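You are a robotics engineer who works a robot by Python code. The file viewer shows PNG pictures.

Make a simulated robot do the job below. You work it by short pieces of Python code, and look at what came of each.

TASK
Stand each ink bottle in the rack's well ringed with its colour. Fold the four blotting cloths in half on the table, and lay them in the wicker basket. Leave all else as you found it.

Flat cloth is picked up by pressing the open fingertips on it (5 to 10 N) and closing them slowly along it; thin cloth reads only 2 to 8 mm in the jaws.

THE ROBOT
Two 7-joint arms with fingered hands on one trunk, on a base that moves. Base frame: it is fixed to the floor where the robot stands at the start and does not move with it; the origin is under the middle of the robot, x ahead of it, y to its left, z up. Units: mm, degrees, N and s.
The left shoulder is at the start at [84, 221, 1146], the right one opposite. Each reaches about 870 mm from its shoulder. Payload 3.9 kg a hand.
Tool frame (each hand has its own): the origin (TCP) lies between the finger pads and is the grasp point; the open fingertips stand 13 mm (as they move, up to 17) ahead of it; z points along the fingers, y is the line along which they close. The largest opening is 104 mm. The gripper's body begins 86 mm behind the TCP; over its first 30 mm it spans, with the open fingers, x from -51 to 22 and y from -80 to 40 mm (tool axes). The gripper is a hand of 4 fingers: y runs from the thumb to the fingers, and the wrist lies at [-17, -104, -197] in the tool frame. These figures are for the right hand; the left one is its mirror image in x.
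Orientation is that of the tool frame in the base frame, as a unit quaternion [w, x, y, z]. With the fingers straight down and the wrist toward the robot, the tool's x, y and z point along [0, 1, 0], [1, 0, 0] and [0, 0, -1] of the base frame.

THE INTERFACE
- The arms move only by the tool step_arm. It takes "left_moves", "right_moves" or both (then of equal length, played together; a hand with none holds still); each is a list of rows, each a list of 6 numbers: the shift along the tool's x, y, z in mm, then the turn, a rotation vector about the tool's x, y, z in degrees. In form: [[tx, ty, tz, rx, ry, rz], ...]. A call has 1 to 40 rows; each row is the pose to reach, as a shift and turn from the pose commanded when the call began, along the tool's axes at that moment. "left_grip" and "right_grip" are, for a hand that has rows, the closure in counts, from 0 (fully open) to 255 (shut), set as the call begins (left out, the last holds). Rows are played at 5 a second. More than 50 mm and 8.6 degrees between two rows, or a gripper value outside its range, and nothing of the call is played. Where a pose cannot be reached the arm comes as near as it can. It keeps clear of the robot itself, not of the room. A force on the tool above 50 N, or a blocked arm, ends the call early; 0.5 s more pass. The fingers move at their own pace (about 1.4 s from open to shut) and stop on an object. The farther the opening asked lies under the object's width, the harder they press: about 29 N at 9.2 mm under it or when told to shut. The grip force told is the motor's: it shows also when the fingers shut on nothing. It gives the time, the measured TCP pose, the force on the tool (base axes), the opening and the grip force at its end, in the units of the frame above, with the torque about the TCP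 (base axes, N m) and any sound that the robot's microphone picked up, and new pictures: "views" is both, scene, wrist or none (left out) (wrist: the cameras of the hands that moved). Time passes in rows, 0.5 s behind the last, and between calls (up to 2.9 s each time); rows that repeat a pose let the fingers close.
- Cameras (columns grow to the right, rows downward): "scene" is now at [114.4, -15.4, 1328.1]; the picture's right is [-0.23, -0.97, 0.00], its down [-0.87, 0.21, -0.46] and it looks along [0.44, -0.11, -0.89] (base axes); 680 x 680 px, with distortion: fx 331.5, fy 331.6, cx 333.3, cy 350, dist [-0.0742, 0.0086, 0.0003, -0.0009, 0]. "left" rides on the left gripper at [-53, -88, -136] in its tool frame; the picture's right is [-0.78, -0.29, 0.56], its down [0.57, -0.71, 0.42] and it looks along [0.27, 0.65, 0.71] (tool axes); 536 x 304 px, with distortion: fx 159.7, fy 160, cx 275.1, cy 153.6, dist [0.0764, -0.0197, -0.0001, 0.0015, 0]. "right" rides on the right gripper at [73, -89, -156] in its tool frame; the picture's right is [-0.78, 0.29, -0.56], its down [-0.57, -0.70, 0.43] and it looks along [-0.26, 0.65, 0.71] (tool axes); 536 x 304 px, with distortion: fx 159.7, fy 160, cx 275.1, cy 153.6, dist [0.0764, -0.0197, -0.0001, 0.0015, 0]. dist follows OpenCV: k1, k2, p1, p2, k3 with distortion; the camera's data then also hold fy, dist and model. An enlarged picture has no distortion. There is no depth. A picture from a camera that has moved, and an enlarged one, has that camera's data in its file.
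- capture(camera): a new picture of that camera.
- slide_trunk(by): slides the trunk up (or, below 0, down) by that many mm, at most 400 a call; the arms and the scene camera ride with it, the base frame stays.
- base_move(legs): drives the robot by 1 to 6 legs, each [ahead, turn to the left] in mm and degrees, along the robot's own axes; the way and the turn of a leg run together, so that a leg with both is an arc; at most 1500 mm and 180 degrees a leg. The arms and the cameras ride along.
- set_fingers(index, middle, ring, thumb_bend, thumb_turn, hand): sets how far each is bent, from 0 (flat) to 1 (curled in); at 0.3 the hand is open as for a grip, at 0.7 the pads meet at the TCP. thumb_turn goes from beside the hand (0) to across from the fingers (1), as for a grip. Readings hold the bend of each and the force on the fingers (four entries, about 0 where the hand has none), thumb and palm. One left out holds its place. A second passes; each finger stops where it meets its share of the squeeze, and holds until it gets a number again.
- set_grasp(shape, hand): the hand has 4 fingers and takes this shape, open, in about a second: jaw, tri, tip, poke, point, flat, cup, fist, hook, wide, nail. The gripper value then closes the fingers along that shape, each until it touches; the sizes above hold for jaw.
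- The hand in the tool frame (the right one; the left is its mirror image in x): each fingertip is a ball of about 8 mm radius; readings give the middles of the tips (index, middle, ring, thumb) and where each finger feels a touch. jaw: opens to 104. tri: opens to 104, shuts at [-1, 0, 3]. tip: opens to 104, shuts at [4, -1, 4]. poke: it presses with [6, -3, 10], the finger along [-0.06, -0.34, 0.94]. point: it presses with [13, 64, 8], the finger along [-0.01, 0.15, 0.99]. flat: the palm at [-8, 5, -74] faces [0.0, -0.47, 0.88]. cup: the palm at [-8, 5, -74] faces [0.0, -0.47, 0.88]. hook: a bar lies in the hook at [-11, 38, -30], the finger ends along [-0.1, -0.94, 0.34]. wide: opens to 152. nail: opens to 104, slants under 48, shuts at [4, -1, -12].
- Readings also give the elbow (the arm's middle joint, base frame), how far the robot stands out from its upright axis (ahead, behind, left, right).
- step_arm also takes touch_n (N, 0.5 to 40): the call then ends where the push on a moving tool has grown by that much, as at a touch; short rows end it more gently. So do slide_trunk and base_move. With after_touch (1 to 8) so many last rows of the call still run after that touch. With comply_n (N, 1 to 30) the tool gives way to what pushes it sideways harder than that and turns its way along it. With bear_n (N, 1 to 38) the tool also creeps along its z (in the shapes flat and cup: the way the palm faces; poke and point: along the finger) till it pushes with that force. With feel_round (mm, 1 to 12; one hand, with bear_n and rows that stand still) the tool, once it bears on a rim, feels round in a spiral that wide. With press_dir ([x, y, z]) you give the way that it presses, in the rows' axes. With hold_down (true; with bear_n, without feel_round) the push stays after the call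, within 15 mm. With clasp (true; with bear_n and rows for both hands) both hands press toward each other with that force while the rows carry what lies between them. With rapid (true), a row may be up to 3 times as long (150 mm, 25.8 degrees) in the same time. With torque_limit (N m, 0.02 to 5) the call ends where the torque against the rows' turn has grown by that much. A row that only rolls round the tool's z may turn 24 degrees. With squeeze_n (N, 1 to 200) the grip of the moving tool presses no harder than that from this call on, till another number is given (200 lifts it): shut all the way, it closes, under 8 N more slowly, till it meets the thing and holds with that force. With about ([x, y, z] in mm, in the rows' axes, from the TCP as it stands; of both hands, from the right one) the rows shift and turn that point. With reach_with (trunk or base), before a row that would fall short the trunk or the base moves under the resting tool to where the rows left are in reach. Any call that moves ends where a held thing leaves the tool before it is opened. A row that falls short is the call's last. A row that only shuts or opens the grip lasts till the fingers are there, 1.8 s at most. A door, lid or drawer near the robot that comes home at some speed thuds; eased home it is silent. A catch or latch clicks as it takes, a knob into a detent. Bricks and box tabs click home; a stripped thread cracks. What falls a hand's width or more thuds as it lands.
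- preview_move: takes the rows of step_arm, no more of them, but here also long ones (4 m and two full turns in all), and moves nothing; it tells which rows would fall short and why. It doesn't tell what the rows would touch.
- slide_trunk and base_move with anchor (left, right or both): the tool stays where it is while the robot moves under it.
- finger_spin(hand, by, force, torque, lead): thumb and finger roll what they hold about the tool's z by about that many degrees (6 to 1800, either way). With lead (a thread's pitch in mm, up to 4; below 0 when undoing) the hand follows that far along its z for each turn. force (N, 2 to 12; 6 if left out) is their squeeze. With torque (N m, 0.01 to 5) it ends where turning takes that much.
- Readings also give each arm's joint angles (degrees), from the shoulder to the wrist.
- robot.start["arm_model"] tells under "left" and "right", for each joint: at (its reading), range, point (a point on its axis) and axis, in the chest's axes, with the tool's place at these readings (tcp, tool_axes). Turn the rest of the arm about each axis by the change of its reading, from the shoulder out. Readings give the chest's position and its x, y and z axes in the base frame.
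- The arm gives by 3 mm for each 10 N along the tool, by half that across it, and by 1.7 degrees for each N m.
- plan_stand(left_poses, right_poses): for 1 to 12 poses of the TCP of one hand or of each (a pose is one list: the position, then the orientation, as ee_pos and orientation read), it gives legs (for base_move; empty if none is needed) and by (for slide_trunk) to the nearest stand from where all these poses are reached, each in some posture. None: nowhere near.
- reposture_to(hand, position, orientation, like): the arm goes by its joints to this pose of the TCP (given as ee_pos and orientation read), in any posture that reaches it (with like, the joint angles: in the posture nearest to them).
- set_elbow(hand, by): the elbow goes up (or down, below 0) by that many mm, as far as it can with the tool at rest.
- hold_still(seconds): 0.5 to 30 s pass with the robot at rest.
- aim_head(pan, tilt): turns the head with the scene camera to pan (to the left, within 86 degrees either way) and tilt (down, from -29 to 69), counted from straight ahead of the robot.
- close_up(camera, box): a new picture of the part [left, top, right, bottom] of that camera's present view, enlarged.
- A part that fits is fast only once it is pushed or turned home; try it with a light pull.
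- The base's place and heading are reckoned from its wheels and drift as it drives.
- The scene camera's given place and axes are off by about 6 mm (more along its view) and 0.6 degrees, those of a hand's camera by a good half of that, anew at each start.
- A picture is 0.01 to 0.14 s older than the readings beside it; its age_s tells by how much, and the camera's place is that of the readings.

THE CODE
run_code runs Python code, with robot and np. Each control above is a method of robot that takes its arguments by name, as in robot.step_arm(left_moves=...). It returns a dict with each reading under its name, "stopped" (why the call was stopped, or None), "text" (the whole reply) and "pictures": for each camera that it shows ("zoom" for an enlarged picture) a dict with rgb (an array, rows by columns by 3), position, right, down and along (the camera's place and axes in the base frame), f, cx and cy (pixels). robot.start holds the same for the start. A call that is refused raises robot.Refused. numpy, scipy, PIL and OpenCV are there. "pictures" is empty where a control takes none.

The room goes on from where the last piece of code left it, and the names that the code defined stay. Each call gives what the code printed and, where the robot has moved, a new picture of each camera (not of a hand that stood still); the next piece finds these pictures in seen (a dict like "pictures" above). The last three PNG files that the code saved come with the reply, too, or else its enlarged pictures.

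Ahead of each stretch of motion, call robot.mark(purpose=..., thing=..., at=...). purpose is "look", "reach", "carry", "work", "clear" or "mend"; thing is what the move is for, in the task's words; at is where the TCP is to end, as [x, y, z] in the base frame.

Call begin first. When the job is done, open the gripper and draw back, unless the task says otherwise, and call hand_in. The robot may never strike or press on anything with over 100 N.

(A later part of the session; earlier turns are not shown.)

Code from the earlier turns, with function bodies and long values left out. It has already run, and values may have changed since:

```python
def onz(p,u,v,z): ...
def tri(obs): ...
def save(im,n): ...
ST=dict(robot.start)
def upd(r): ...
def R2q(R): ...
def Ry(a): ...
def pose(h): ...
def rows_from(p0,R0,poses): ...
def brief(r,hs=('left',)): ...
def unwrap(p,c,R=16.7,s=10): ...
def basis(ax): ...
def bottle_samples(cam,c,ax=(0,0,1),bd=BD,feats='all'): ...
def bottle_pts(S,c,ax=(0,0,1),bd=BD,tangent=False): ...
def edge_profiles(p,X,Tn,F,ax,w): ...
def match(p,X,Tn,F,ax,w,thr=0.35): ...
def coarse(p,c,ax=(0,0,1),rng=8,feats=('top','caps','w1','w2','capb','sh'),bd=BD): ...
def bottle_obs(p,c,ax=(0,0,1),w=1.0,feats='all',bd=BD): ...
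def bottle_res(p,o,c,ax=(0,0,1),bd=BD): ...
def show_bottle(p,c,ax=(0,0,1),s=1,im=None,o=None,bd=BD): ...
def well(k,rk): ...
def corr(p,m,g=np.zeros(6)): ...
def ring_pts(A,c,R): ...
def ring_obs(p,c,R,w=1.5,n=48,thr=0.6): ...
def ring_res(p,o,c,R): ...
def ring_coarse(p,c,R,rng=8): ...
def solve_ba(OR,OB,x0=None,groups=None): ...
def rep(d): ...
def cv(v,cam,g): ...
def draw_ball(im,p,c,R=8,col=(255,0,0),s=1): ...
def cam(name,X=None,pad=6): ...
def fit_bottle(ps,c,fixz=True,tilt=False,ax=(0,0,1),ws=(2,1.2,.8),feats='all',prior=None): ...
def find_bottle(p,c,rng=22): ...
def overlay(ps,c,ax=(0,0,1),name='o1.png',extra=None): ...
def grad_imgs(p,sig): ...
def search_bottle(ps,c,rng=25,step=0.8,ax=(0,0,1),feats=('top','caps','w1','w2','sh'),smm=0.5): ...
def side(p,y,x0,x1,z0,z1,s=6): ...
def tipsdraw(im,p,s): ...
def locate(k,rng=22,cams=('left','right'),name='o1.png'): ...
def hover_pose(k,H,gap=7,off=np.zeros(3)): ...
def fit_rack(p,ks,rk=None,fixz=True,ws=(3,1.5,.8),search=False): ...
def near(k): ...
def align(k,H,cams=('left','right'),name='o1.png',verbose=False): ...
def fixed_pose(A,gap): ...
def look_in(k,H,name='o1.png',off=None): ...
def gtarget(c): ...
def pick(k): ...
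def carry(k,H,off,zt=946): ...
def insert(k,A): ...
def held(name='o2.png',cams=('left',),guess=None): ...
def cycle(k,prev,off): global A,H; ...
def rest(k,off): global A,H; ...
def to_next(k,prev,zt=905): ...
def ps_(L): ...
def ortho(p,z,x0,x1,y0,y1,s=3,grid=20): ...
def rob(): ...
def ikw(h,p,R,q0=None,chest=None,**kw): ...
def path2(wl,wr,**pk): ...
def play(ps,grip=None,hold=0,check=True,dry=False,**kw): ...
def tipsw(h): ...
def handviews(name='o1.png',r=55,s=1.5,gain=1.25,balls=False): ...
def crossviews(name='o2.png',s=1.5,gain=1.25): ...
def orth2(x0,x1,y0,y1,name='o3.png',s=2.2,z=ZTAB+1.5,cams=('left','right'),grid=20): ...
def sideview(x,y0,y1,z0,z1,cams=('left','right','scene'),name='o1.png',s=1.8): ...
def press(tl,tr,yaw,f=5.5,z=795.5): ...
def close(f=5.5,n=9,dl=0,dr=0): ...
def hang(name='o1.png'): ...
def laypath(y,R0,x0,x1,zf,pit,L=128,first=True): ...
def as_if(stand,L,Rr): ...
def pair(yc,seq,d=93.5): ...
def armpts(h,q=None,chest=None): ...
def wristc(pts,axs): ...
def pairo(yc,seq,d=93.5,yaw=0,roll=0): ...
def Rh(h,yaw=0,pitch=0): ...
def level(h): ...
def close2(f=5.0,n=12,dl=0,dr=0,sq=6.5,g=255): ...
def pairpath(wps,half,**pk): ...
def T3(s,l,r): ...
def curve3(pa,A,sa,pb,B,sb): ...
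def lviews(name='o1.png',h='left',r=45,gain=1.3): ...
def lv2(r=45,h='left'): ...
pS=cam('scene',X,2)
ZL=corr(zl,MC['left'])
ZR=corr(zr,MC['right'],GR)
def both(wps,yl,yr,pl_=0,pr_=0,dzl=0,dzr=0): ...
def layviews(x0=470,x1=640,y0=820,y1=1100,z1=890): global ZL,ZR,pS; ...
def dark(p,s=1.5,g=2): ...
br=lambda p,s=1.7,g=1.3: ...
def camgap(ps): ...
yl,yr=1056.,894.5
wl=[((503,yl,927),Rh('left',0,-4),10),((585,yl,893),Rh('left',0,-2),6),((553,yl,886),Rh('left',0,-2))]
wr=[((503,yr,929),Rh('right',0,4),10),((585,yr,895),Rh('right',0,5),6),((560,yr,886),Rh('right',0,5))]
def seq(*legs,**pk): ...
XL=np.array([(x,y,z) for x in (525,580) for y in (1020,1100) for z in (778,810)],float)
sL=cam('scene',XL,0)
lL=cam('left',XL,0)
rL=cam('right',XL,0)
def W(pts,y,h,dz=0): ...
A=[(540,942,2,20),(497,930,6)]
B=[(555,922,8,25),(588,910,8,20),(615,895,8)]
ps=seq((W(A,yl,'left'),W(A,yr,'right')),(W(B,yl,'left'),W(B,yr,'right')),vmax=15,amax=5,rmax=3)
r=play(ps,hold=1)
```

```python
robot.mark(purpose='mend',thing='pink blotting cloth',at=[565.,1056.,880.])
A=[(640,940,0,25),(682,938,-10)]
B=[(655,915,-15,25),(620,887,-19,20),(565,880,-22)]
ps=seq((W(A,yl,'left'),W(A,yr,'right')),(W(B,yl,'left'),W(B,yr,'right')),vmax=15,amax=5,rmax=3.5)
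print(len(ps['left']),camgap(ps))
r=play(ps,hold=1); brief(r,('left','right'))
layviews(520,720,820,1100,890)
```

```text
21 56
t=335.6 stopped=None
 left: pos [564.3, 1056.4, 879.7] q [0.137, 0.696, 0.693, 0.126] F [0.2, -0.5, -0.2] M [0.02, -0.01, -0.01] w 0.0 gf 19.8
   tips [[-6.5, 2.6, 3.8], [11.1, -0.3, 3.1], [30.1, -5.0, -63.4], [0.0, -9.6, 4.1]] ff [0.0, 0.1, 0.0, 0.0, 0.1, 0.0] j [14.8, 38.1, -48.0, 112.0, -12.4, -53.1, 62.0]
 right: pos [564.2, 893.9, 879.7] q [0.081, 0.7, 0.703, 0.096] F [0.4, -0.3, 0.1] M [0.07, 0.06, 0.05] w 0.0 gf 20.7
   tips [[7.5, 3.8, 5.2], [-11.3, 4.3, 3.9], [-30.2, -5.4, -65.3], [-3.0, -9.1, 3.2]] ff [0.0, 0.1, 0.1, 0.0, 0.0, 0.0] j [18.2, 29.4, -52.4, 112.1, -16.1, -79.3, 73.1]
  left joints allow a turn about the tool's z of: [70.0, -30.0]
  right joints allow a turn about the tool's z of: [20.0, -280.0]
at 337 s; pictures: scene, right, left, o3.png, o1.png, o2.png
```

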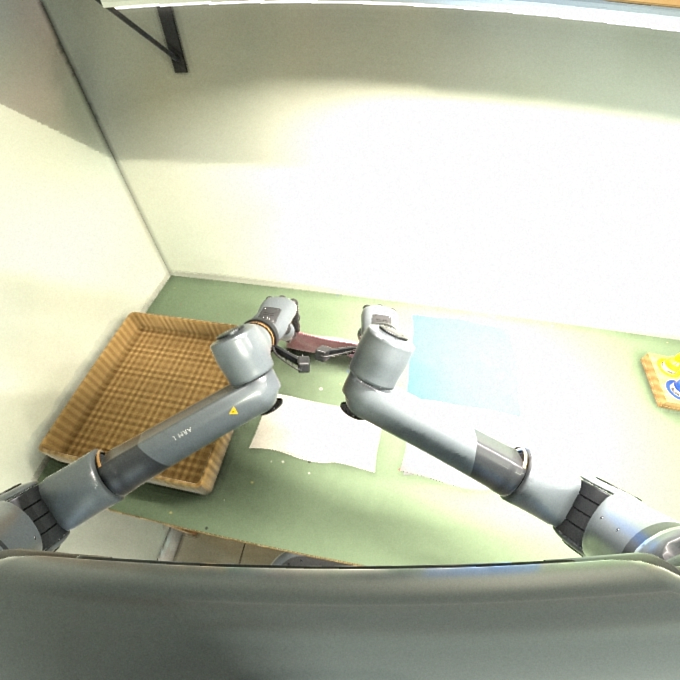

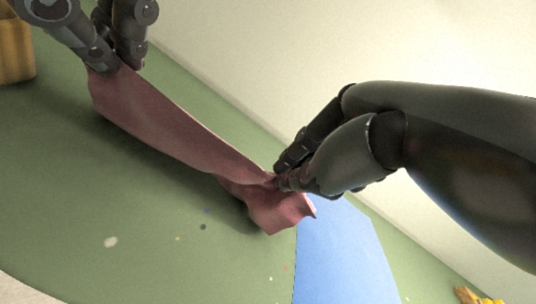

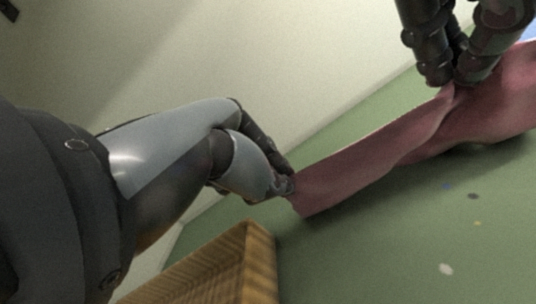

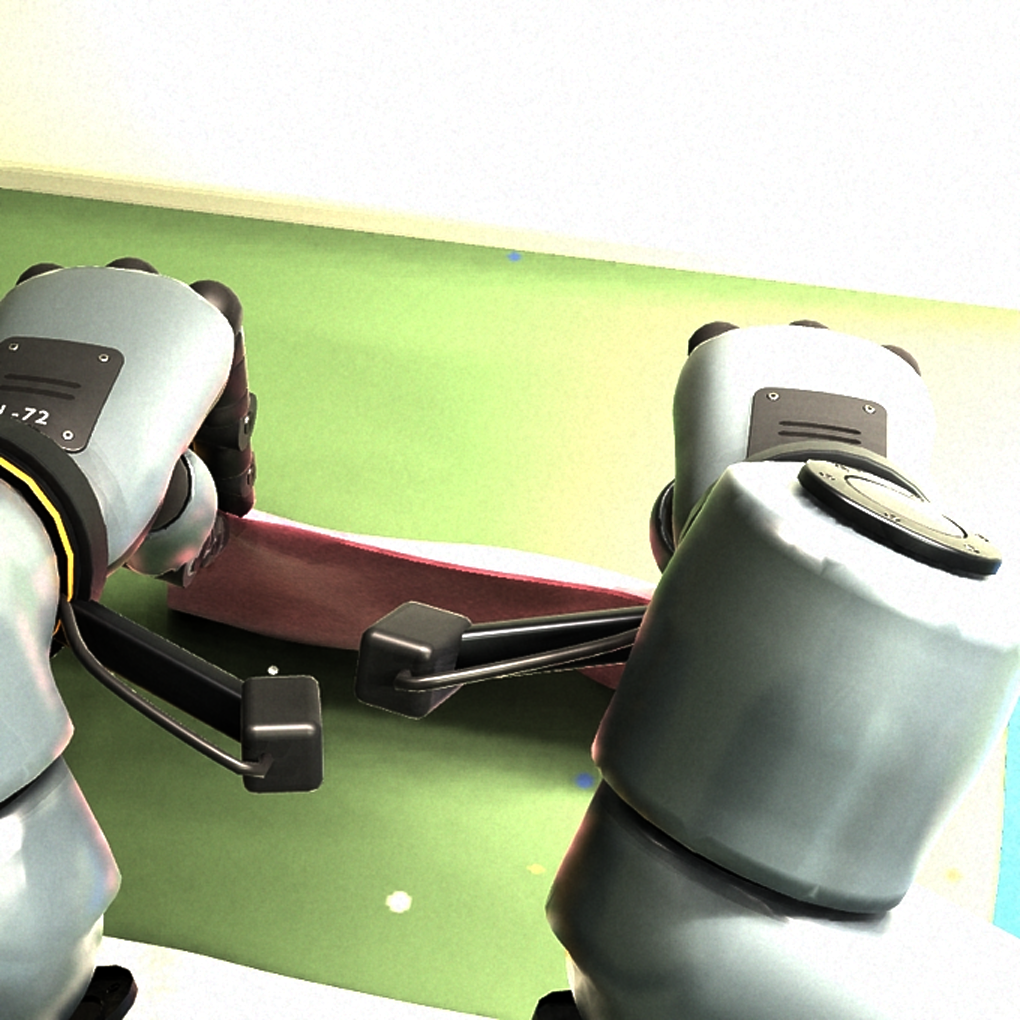

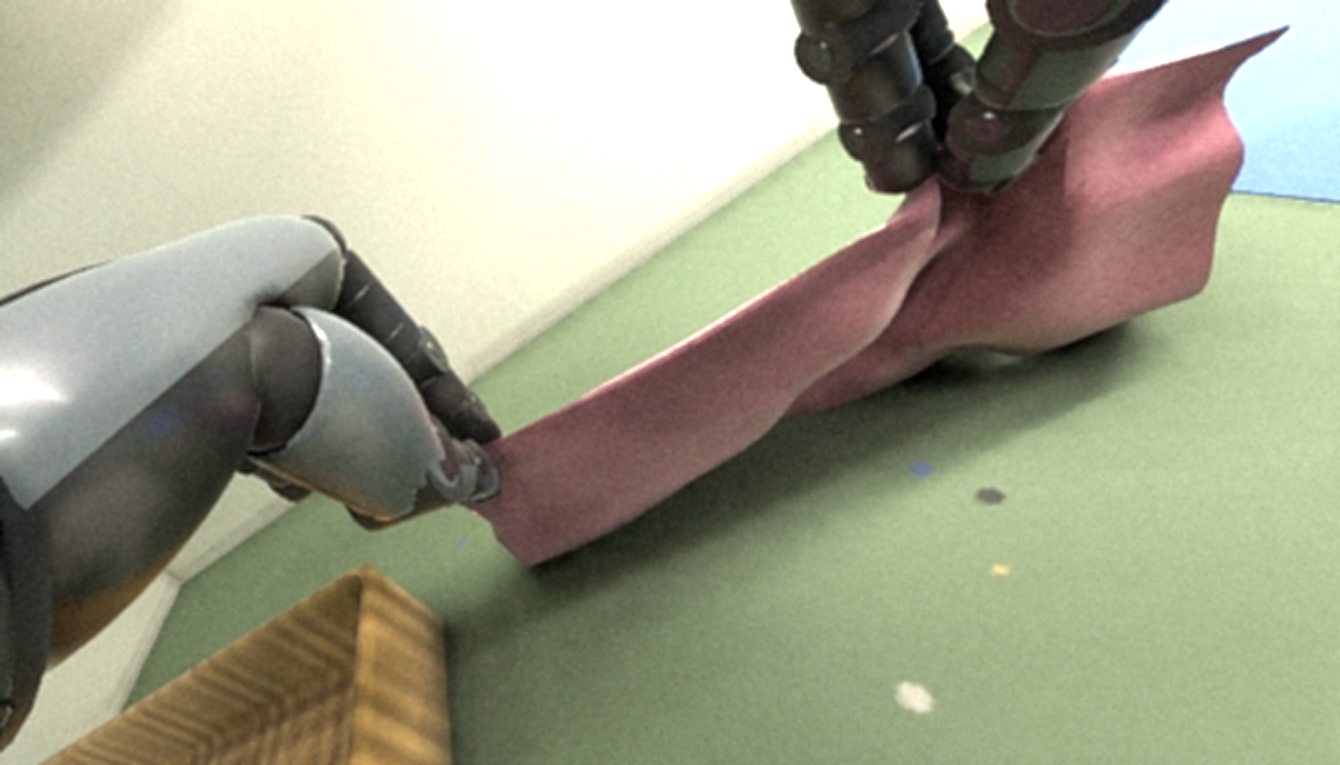

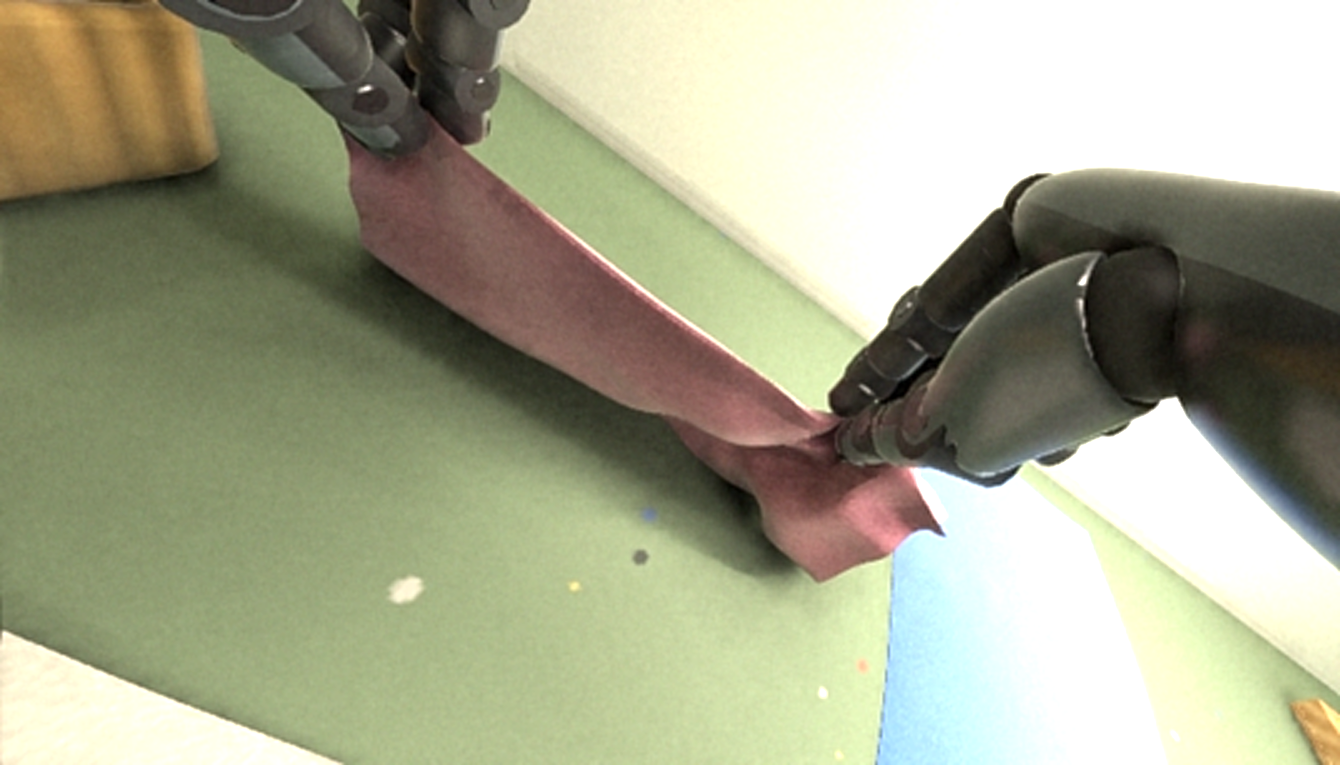

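```python
print('NR',tri([(ZL,1203/2.5,292/2.5),(ZR,822/2.5,582/2.5)]))
print('bend',tri([(ZL,1243/2.5,150/2.5),(ZR,885/2.5,556/2.5)]))
print('KR',tri([(ZL,1288/2.5,28/2.5),(ZR,945/2.5,535/2.5)]))
print('NL',tri([(ZL,528/2.5,567/2.5),(ZR,362/2.5,247/2.5)]))
print('flute',tri([(ZL,1030/2.5,353/2.5),(ZR,765/2.5,532/2.5)]))
XR=np.array([(x,y,z) for x in (530,620) for y in (825,920) for z in (778,880)],float)
lR=cam('left',XR,0); rR=cam('right',XR,0)
save(np.hstack([br(lR,1.7,1.5),br(rR,1.7,1.4)]),'o2.png')
```

```text
NR (array([553.37, 843.36, 787.7 ]), [0.6, 0.6])
bend (array([541.8 , 852.51, 845.54]), [0.2, 0.2])
KR (array([543.6 , 845.45, 870.11]), [0.5, 0.5])
NL (array([ 580.68, 1080.85,  791.53]), [0.3, 0.3])
flute (array([568.85, 875.46, 776.99]), [0.2, 0.2])
at 340 s; pictures: o2.png
```

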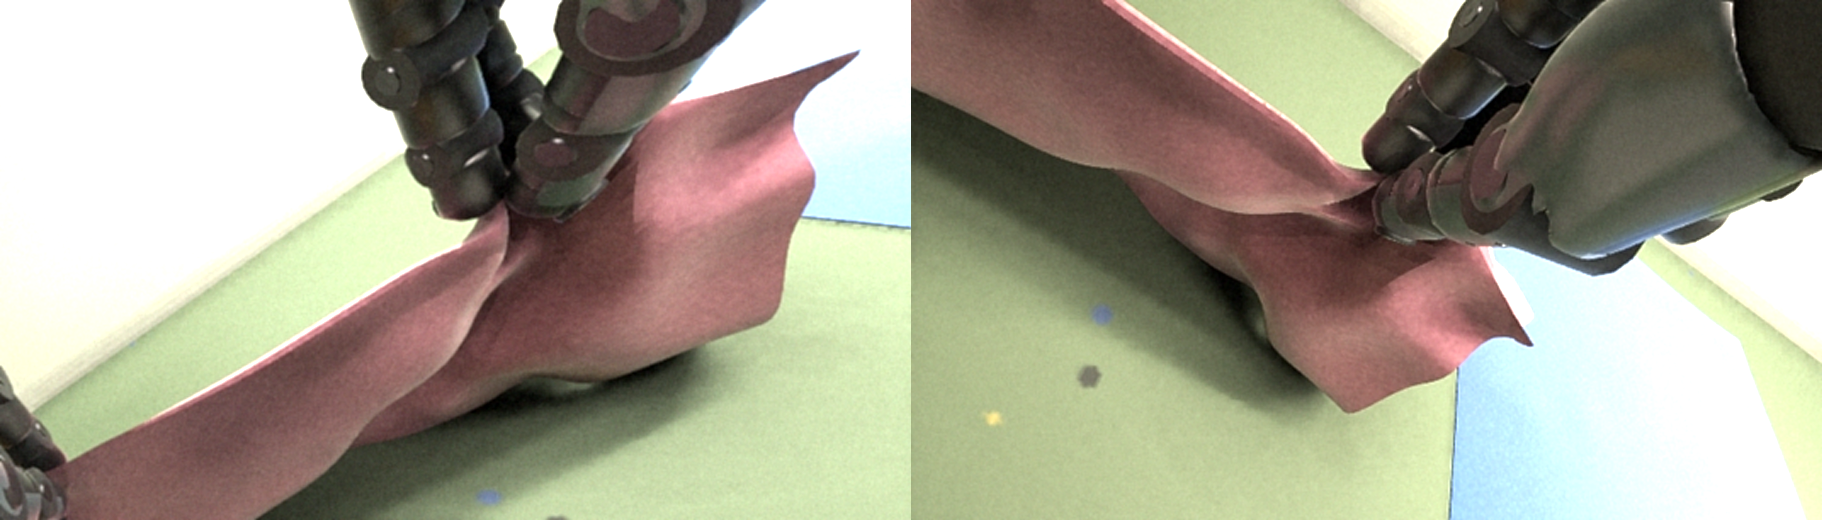

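```python
robot.mark(purpose='work',thing='pink blotting cloth',at=[497.,1056.,811.])
B=[(536,862,-24,20),(509,826,-26,15),(497,811,-26)]
ps=path2(W(B,yl,'left'),W(B,yr,'right'),vmax=13,amax=5,rmax=3)
r=play(ps,hold=1); brief(r,('left','right')); print(ST['left_elbow'],ST['right_elbow'])
orth2(460,700,790,1130,'o1.png',s=2.6)
orth2(460,700,790,1130,'o2.png',s=2.6,cams=('scene',))
```

```text
t=342.4 stopped=None
 left: pos [497.7, 1055.6, 810.6] q [0.165, 0.691, 0.688, 0.152] F [-0.1, 0.1, 0.1] M [0.0, 0.0, 0.01] w 0.0 gf 19.7
   tips [[-6.5, 2.6, 3.8], [11.1, -0.3, 3.1], [30.1, -5.0, -63.4], [0.0, -9.6, 4.1]] ff [0.0, 0.0, 0.0, 0.1, 0.0, 0.0] j [-1.9, 36.8, -47.9, 108.8, -37.6, -40.2, 74.5]
 right: pos [497.2, 894.8, 810.4] q [0.104, 0.697, 0.699, 0.123] F [0.4, -0.4, 0.2] M [0.05, 0.05, 0.06] w 0.0 gf 20.4
   tips [[7.3, 3.0, 4.1], [-11.3, 4.3, 3.9], [-30.2, -5.4, -65.3], [-3.0, -9.1, 3.2]] ff [0.0, 0.0, 0.1, 0.0, 0.0, 0.0] j [8.5, 30.8, -61.8, 109.5, -33.8, -73.7, 85.8]
  left joints allow a turn about the tool's z of: [270.0, -30.0]
  right joints allow a turn about the tool's z of: [30.0, -130.0]
[30.1, 1262.0, 978.1] [201.1, 555.9, 967.1]
at 343 s; pictures: scene, right, left, o1.png, o2.png
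```

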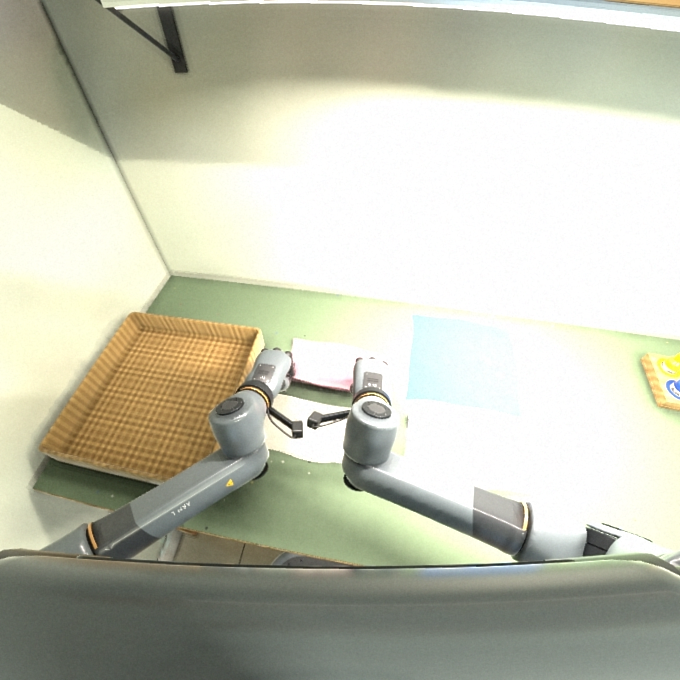

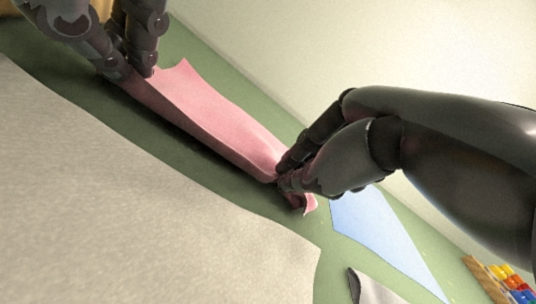

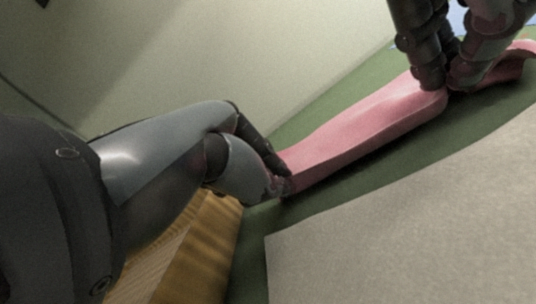

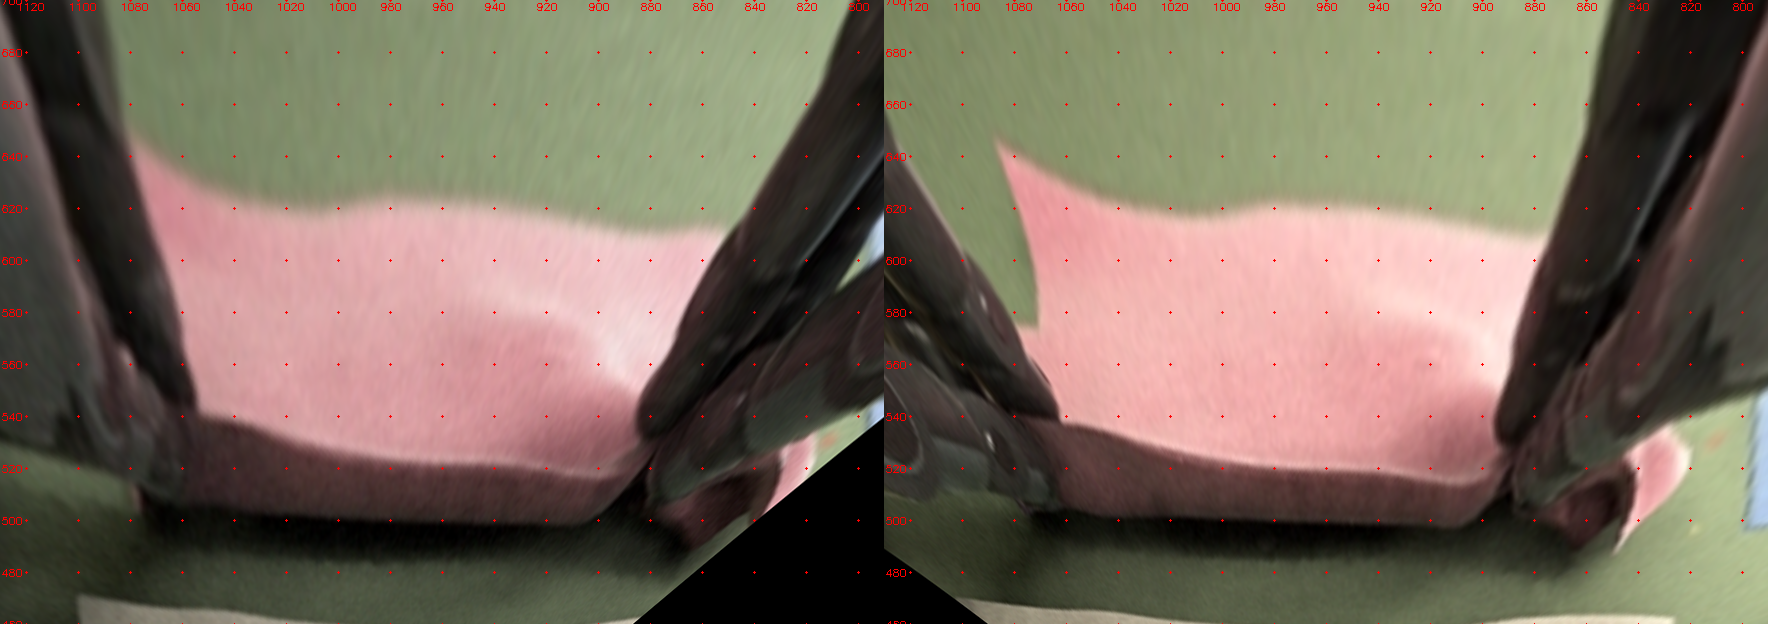

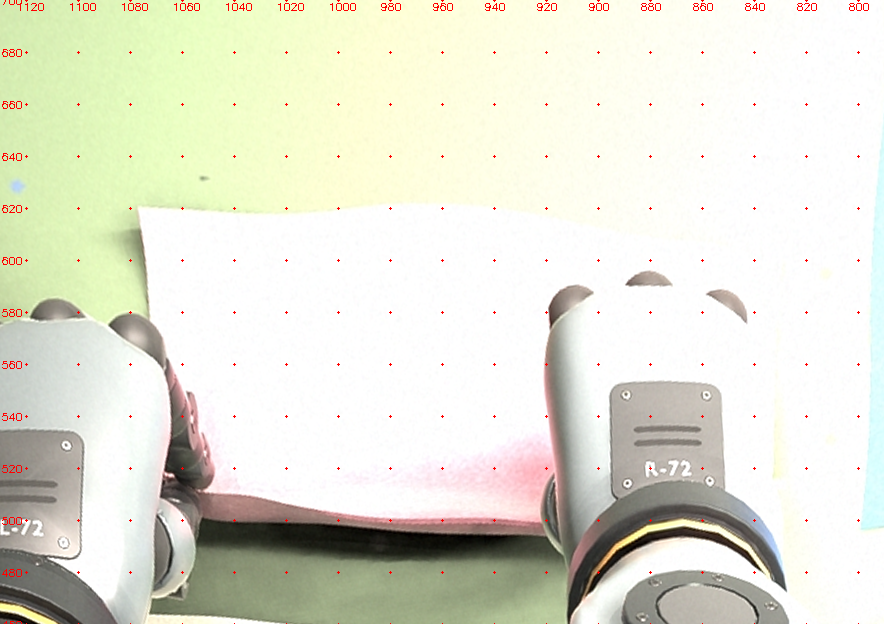

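```python
robot.mark(purpose='clear',thing='pink blotting cloth',at=[520.,1052.,860.])
pl,Rl=pose('left'); pr,Rr=pose('right')
wl=[(pl+[-6,0,3],Rl,4),(pl+[-8,0,22],Rl,10),((525,1052,865),Rh('left',0,-3))]
wr=[(pr+[-6,0,3],Rr,4),(pr+[-8,0,22],Rr,10),((525,872,865),Rh('right',0,0))]
ps=path2(wl,wr,vmax=16,amax=5,rmax=4)
ps={h:[pose(h)]*1+v for h,v in ps.items()}
r=play(ps,grip=172); brief(r,('left','right'))
orth2(440,680,790,1130,'o1.png',s=2.6)
orth2(440,680,790,1130,'o2.png',s=2.6,cams=('scene',))
```

```text
t=347.3 stopped=None
 left: pos [525.1, 1051.8, 865.3] q [0.028, 0.707, 0.707, 0.009] F [-0.2, 0.0, 0.2] M [0.01, -0.01, 0.01] w 36.1 gf 0.0
   tips [[-9.0, 25.2, 2.8], [11.1, 25.0, 3.0], [30.0, -6.8, -53.8], [0.2, -25.8, 2.8]] ff [0.0, 0.0, 0.0, 0.0, 0.0, 0.1] j [19.8, 39.6, -48.1, 117.0, 10.4, -69.9, 54.2]
 right: pos [524.4, 871.9, 865.3] q [-0.01, 0.708, 0.706, 0.007] F [0.1, -0.4, 0.0] M [0.05, 0.0, 0.02] w 34.5 gf 0.0
   tips [[9.1, 25.0, 4.3], [-11.1, 24.8, 4.6], [-30.8, -7.3, -53.8], [0.2, -26.2, 2.8]] ff [0.1, 0.1, 0.0, 0.1, 0.0, 0.0] j [15.5, 30.3, -47.6, 118.2, -1.3, -87.5, 67.0]
  left joints allow a turn about the tool's z of: [230.0, -30.0]
  right joints allow a turn about the tool's z of: [30.0, -260.0]
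at 347 s; pictures: scene, right, left, o1.png, o2.png
```

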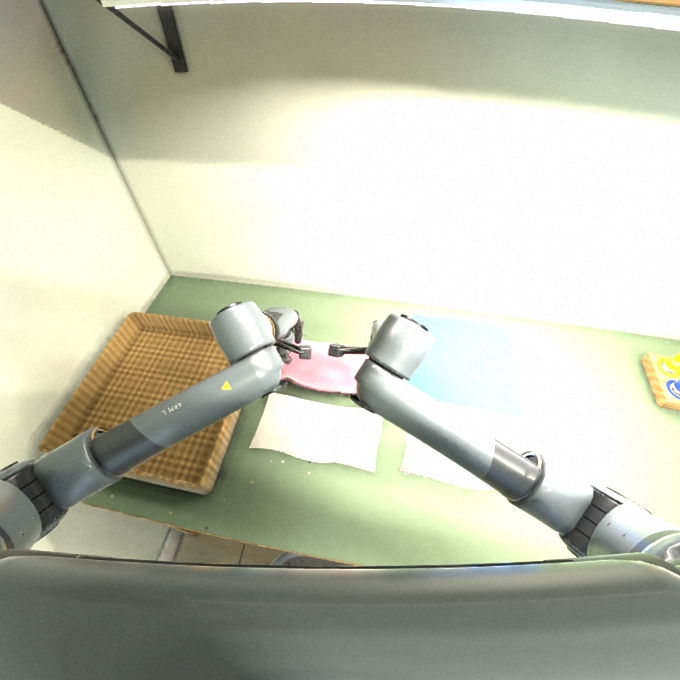

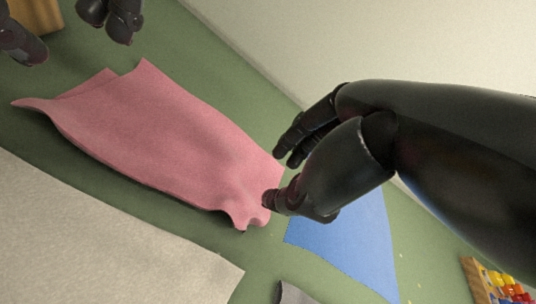

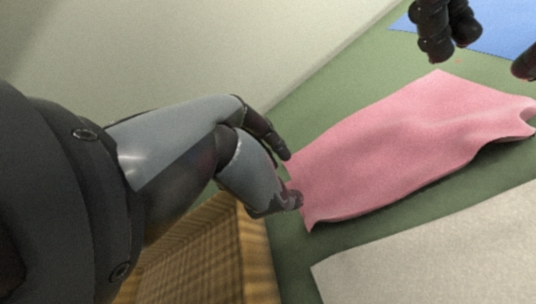

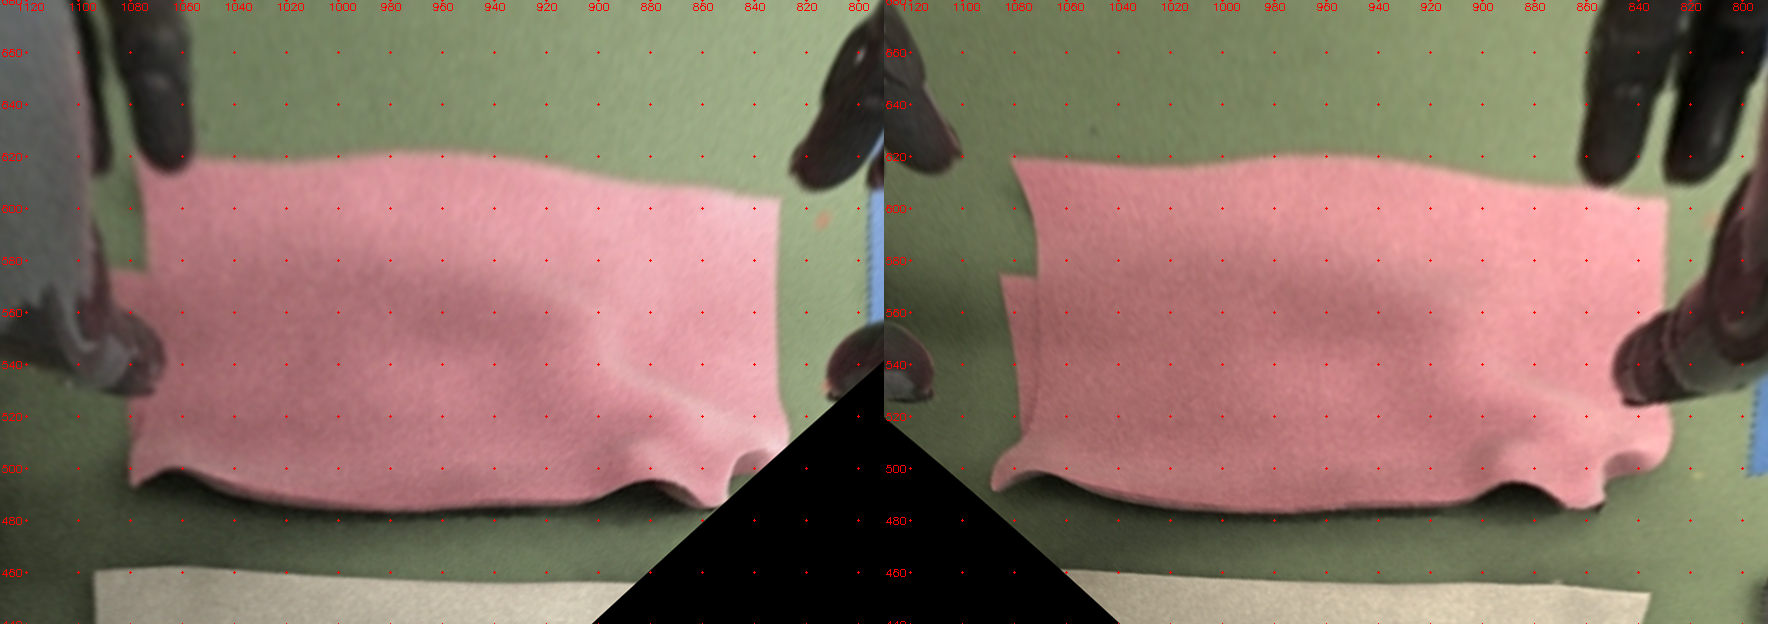

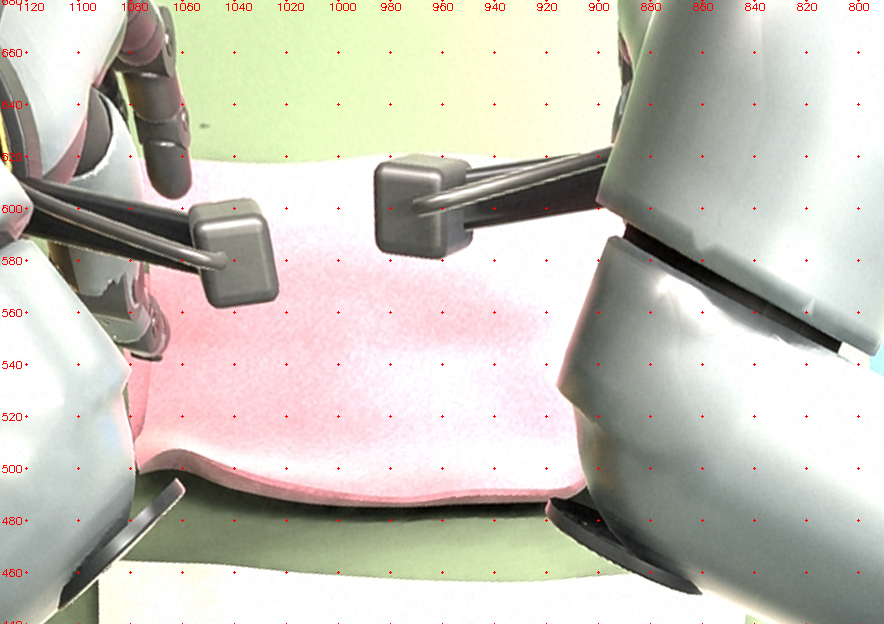

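```python
robot.mark(purpose='reach',thing='blue blotting cloth',at=[624.,762.,830.])
yawD=-1.2
wl=[((600,800,872),Rh('left',yawD),50),((624,762,835),Rh('left',yawD))]
wr=[((598,615,872),Rh('right',yawD),50),((621,575,835),Rh('right',yawD))]
ps=path2(wl,wr)
print(len(ps['left']),camgap(ps))
r=play(ps,grip=108); brief(r,('left','right')); print(ST['left_elbow'],ST['right_elbow'])
orth2(470,780,510,830,'o1.png',s=2.6)
orth2(470,780,510,830,'o2.png',s=2.6,cams=('scene',))
```

```text
11 67
t=350.0 stopped=None
 left: pos [623.6, 762.7, 834.2] q [0.004, 0.714, 0.7, -0.008] F [-0.1, 0.1, 0.1] M [0.0, -0.01, 0.0] w 57.6 gf 0.1
   tips [[-10.5, 37.4, 2.8], [10.8, 38.4, 4.7], [30.0, -6.8, -53.8], [0.1, -38.0, 3.5]] ff [0.1, 0.1, 0.1, 0.1, 0.1, 0.0] j [58.2, -5.4, -72.1, 57.5, 19.0, -64.9, 72.8]
 right: pos [621.7, 575.0, 835.8] q [-0.013, 0.712, 0.702, 0.008] F [0.2, -0.6, 0.3] M [0.08, 0.04, 0.03] w 58.0 gf 0.1
   tips [[9.8, 37.1, 3.8], [-11.3, 38.4, 2.8], [-30.8, -7.3, -53.8], [-0.3, -38.5, 3.1]] ff [0.0, 0.0, 0.0, 0.0, 0.0, 0.1] j [-0.3, 56.0, -16.6, 106.3, 30.7, -55.2, 41.4]
  left joints allow a turn about the tool's z of: [80.0, -10.0]
  right joints allow a turn about the tool's z of: [30.0, -200.0]
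[299.1, 1052.9, 1069.9] [188.1, 440.0, 1053.0]
at 350 s; pictures: scene, right, left, o1.png, o2.png
```

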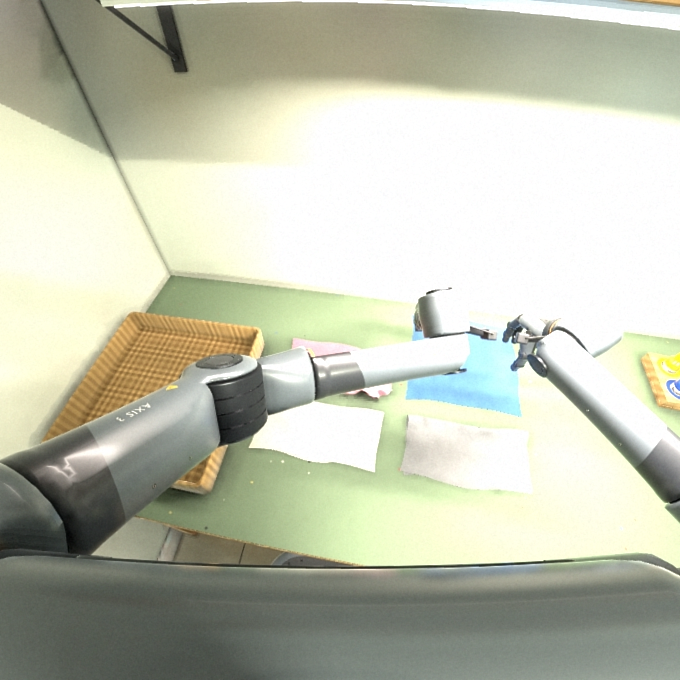

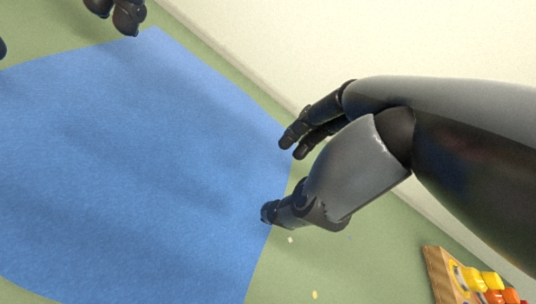

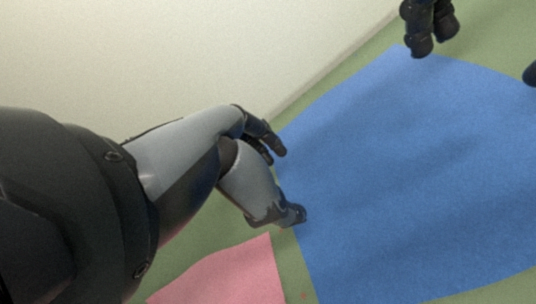

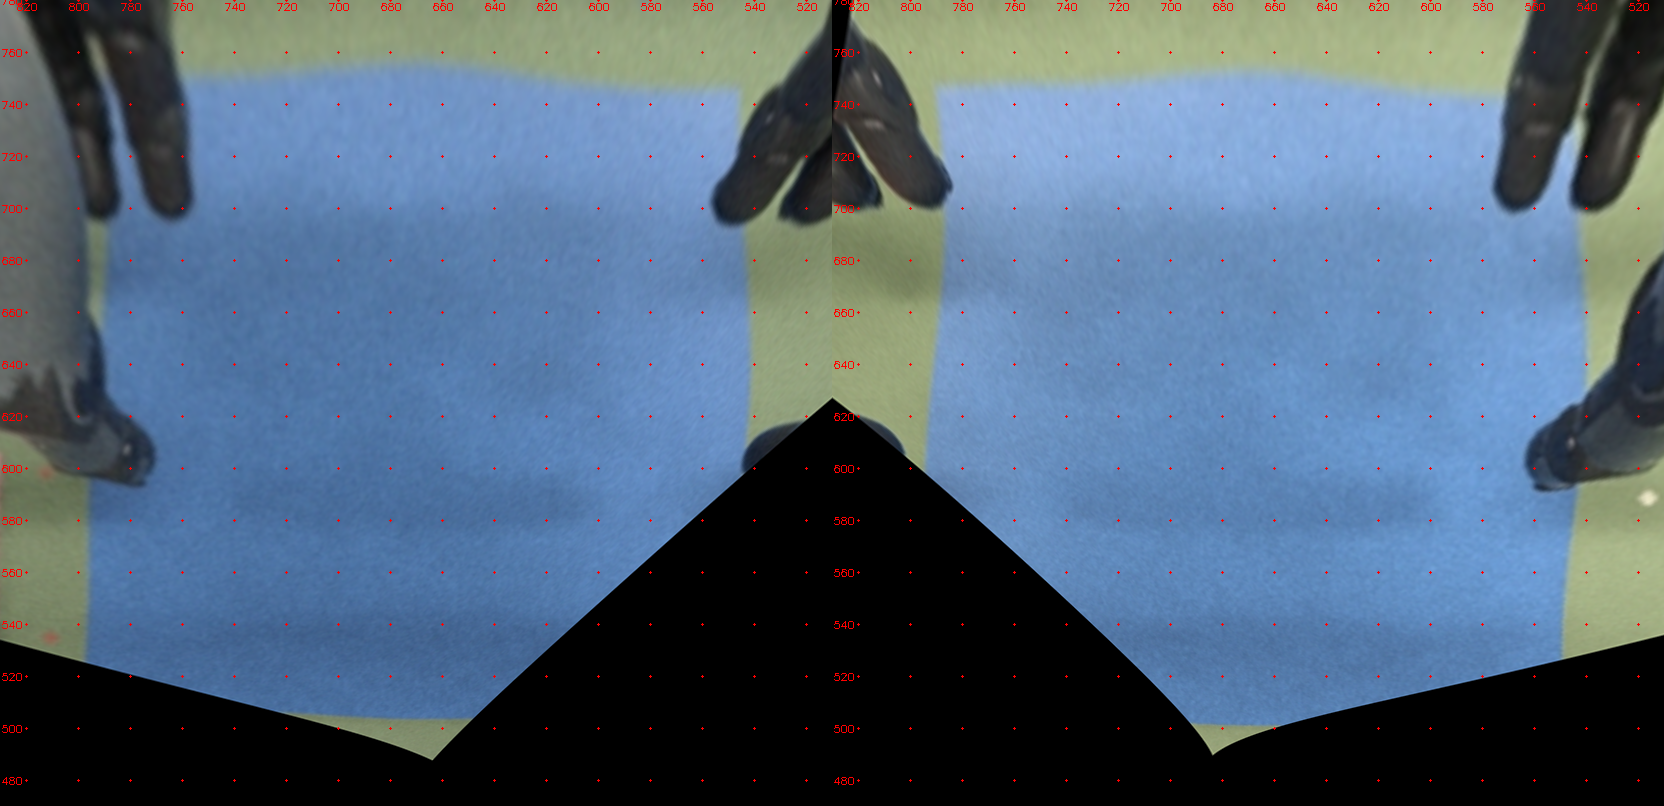

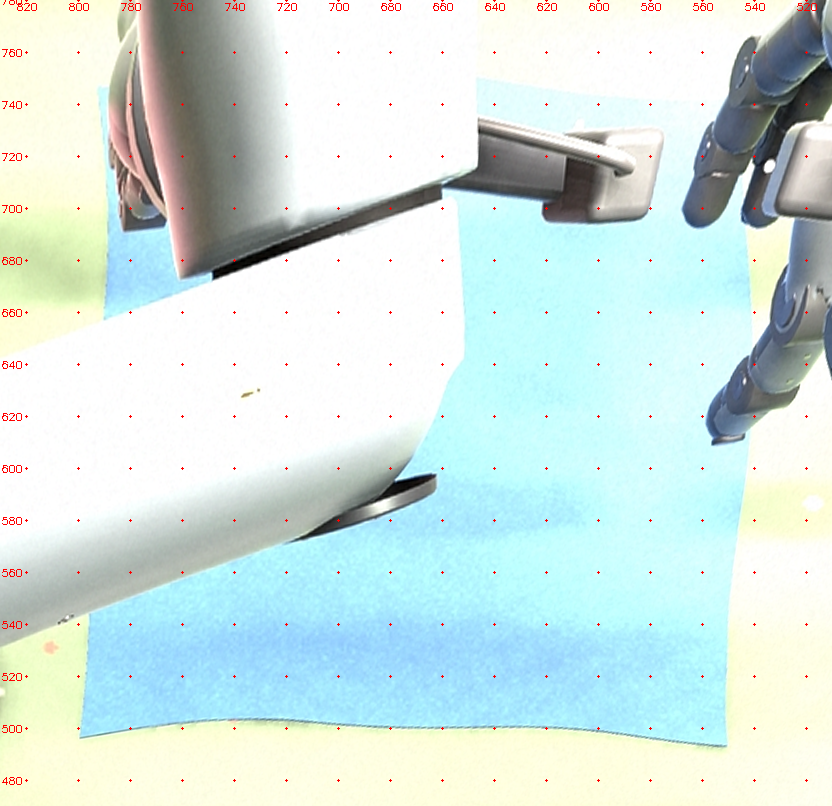

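```python
robot.mark(purpose='work',thing='blue blotting cloth',at=[628.,762.,792.])
r=press((628,762),(621.5,573),yawD,f=5.0)
ll,lr=level('left'),level('right'); print(ll,lr)
dl=float(np.clip(-ll/25,-1,1)); dr=float(np.clip(-lr/25,-1,1))
a={}
for h,d in (('left',dl),('right',dr)):
    p0,R0=pose(h); a[h+'_moves']=rows_from(p0,R0,[(p0,Ry(d)@R0)]*2)
if max(abs(dl),abs(dr))>0.5:
    upd(robot.step_arm(**a,bear_n=5)); print(level('left'),level('right'))
r=close2(5.0,4,0,0,5.0,g=140); print(level('left'),level('right'))
crossviews('o2.png',gain=1.1); orth2(470,780,510,830,'o1.png',s=2.6)
```

```text
t=352.3 stopped=None
 left: pos [628.1, 761.4, 791.8] q [0.007, 0.714, 0.7, -0.006] F [0.4, 0.5, 4.6] M [0.06, -0.15, 0.03] w 58.4 gf 0.0
   tips [[-10.5, 37.4, 2.8], [10.8, 38.4, 4.7], [30.0, -6.8, -53.8], [-0.4, -38.5, 2.8]] ff [0.1, 0.1, 0.1, 0.0, 0.0, 0.0] j [63.3, -7.3, -85.6, 48.3, 27.5, -55.3, 80.5]
 right: pos [622.0, 573.4, 791.9] q [-0.007, 0.715, 0.699, 0.007] F [0.3, -0.9, 4.7] M [0.01, -0.06, 0.02] w 58.8 gf 0.0
   tips [[9.8, 37.1, 3.8], [-11.3, 36.6, 3.7], [-30.8, -7.3, -53.8], [-0.3, -38.5, 3.1]] ff [0.0, 0.0, 0.0, 0.0, 0.0, 0.0] j [0.0, 51.9, -19.9, 100.2, 25.5, -50.4, 41.7]
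  left_mean force: [0.37, 0.2, 1.89]
  right_mean force: [0.16, -0.64, 2.16]
  left joints allow a turn about the tool's z of: [50.0, -10.0]
  right joints allow a turn about the tool's z of: [30.0, -130.0]
31.6 12.0
4.0 4.1
t=355.0 stopped=stopped in row 4 (right hand): the held thing left the tool; the commanded pose is now the measured one
 left: pos [627.2, 760.8, 792.0] q [0.01, 0.714, 0.7, -0.006] F [0.6, -0.1, 3.3] M [0.01, 0.1, 0.0] w 44.3 gf 0.1
   tips [[-9.7, 31.0, 3.7], [11.3, 31.2, 3.8], [30.0, -6.8, -53.8], [0.1, -30.5, 2.8]] ff [0.0, 0.0, 0.0, 0.1, 0.0, 0.0] j [63.0, -6.7, -85.5, 49.6, 26.7, -55.5, 81.2]
 right: pos [621.3, 573.5, 792.3] q [-0.008, 0.715, 0.699, 0.008] F [-0.2, -0.7, 0.9] M [0.1, 0.09, 0.04] w 46.9 gf 0.1
   tips [[9.8, 31.8, 4.3], [-11.2, 31.1, 4.4], [-30.8, -7.3, -53.8], [-0.8, -32.6, 3.2]] ff [0.1, 0.0, 0.1, 0.0, 0.0, 0.0] j [-0.3, 52.0, -19.7, 100.5, 25.8, -50.4, 41.7]
  left_mean force: [-0.65, 0.07, 4.8]
  right_mean force: [-0.65, -0.32, 5.25]
  left joints allow a turn about the tool's z of: [50.0, -10.0]
  right joints allow a turn about the tool's z of: [30.0, -140.0]
  stopped in row 4 (right hand): the held thing left the tool; the commanded pose is now the measured one
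-32.5 -87.6
at 355 s; pictures: scene, right, left, o2.png, o1.png
```

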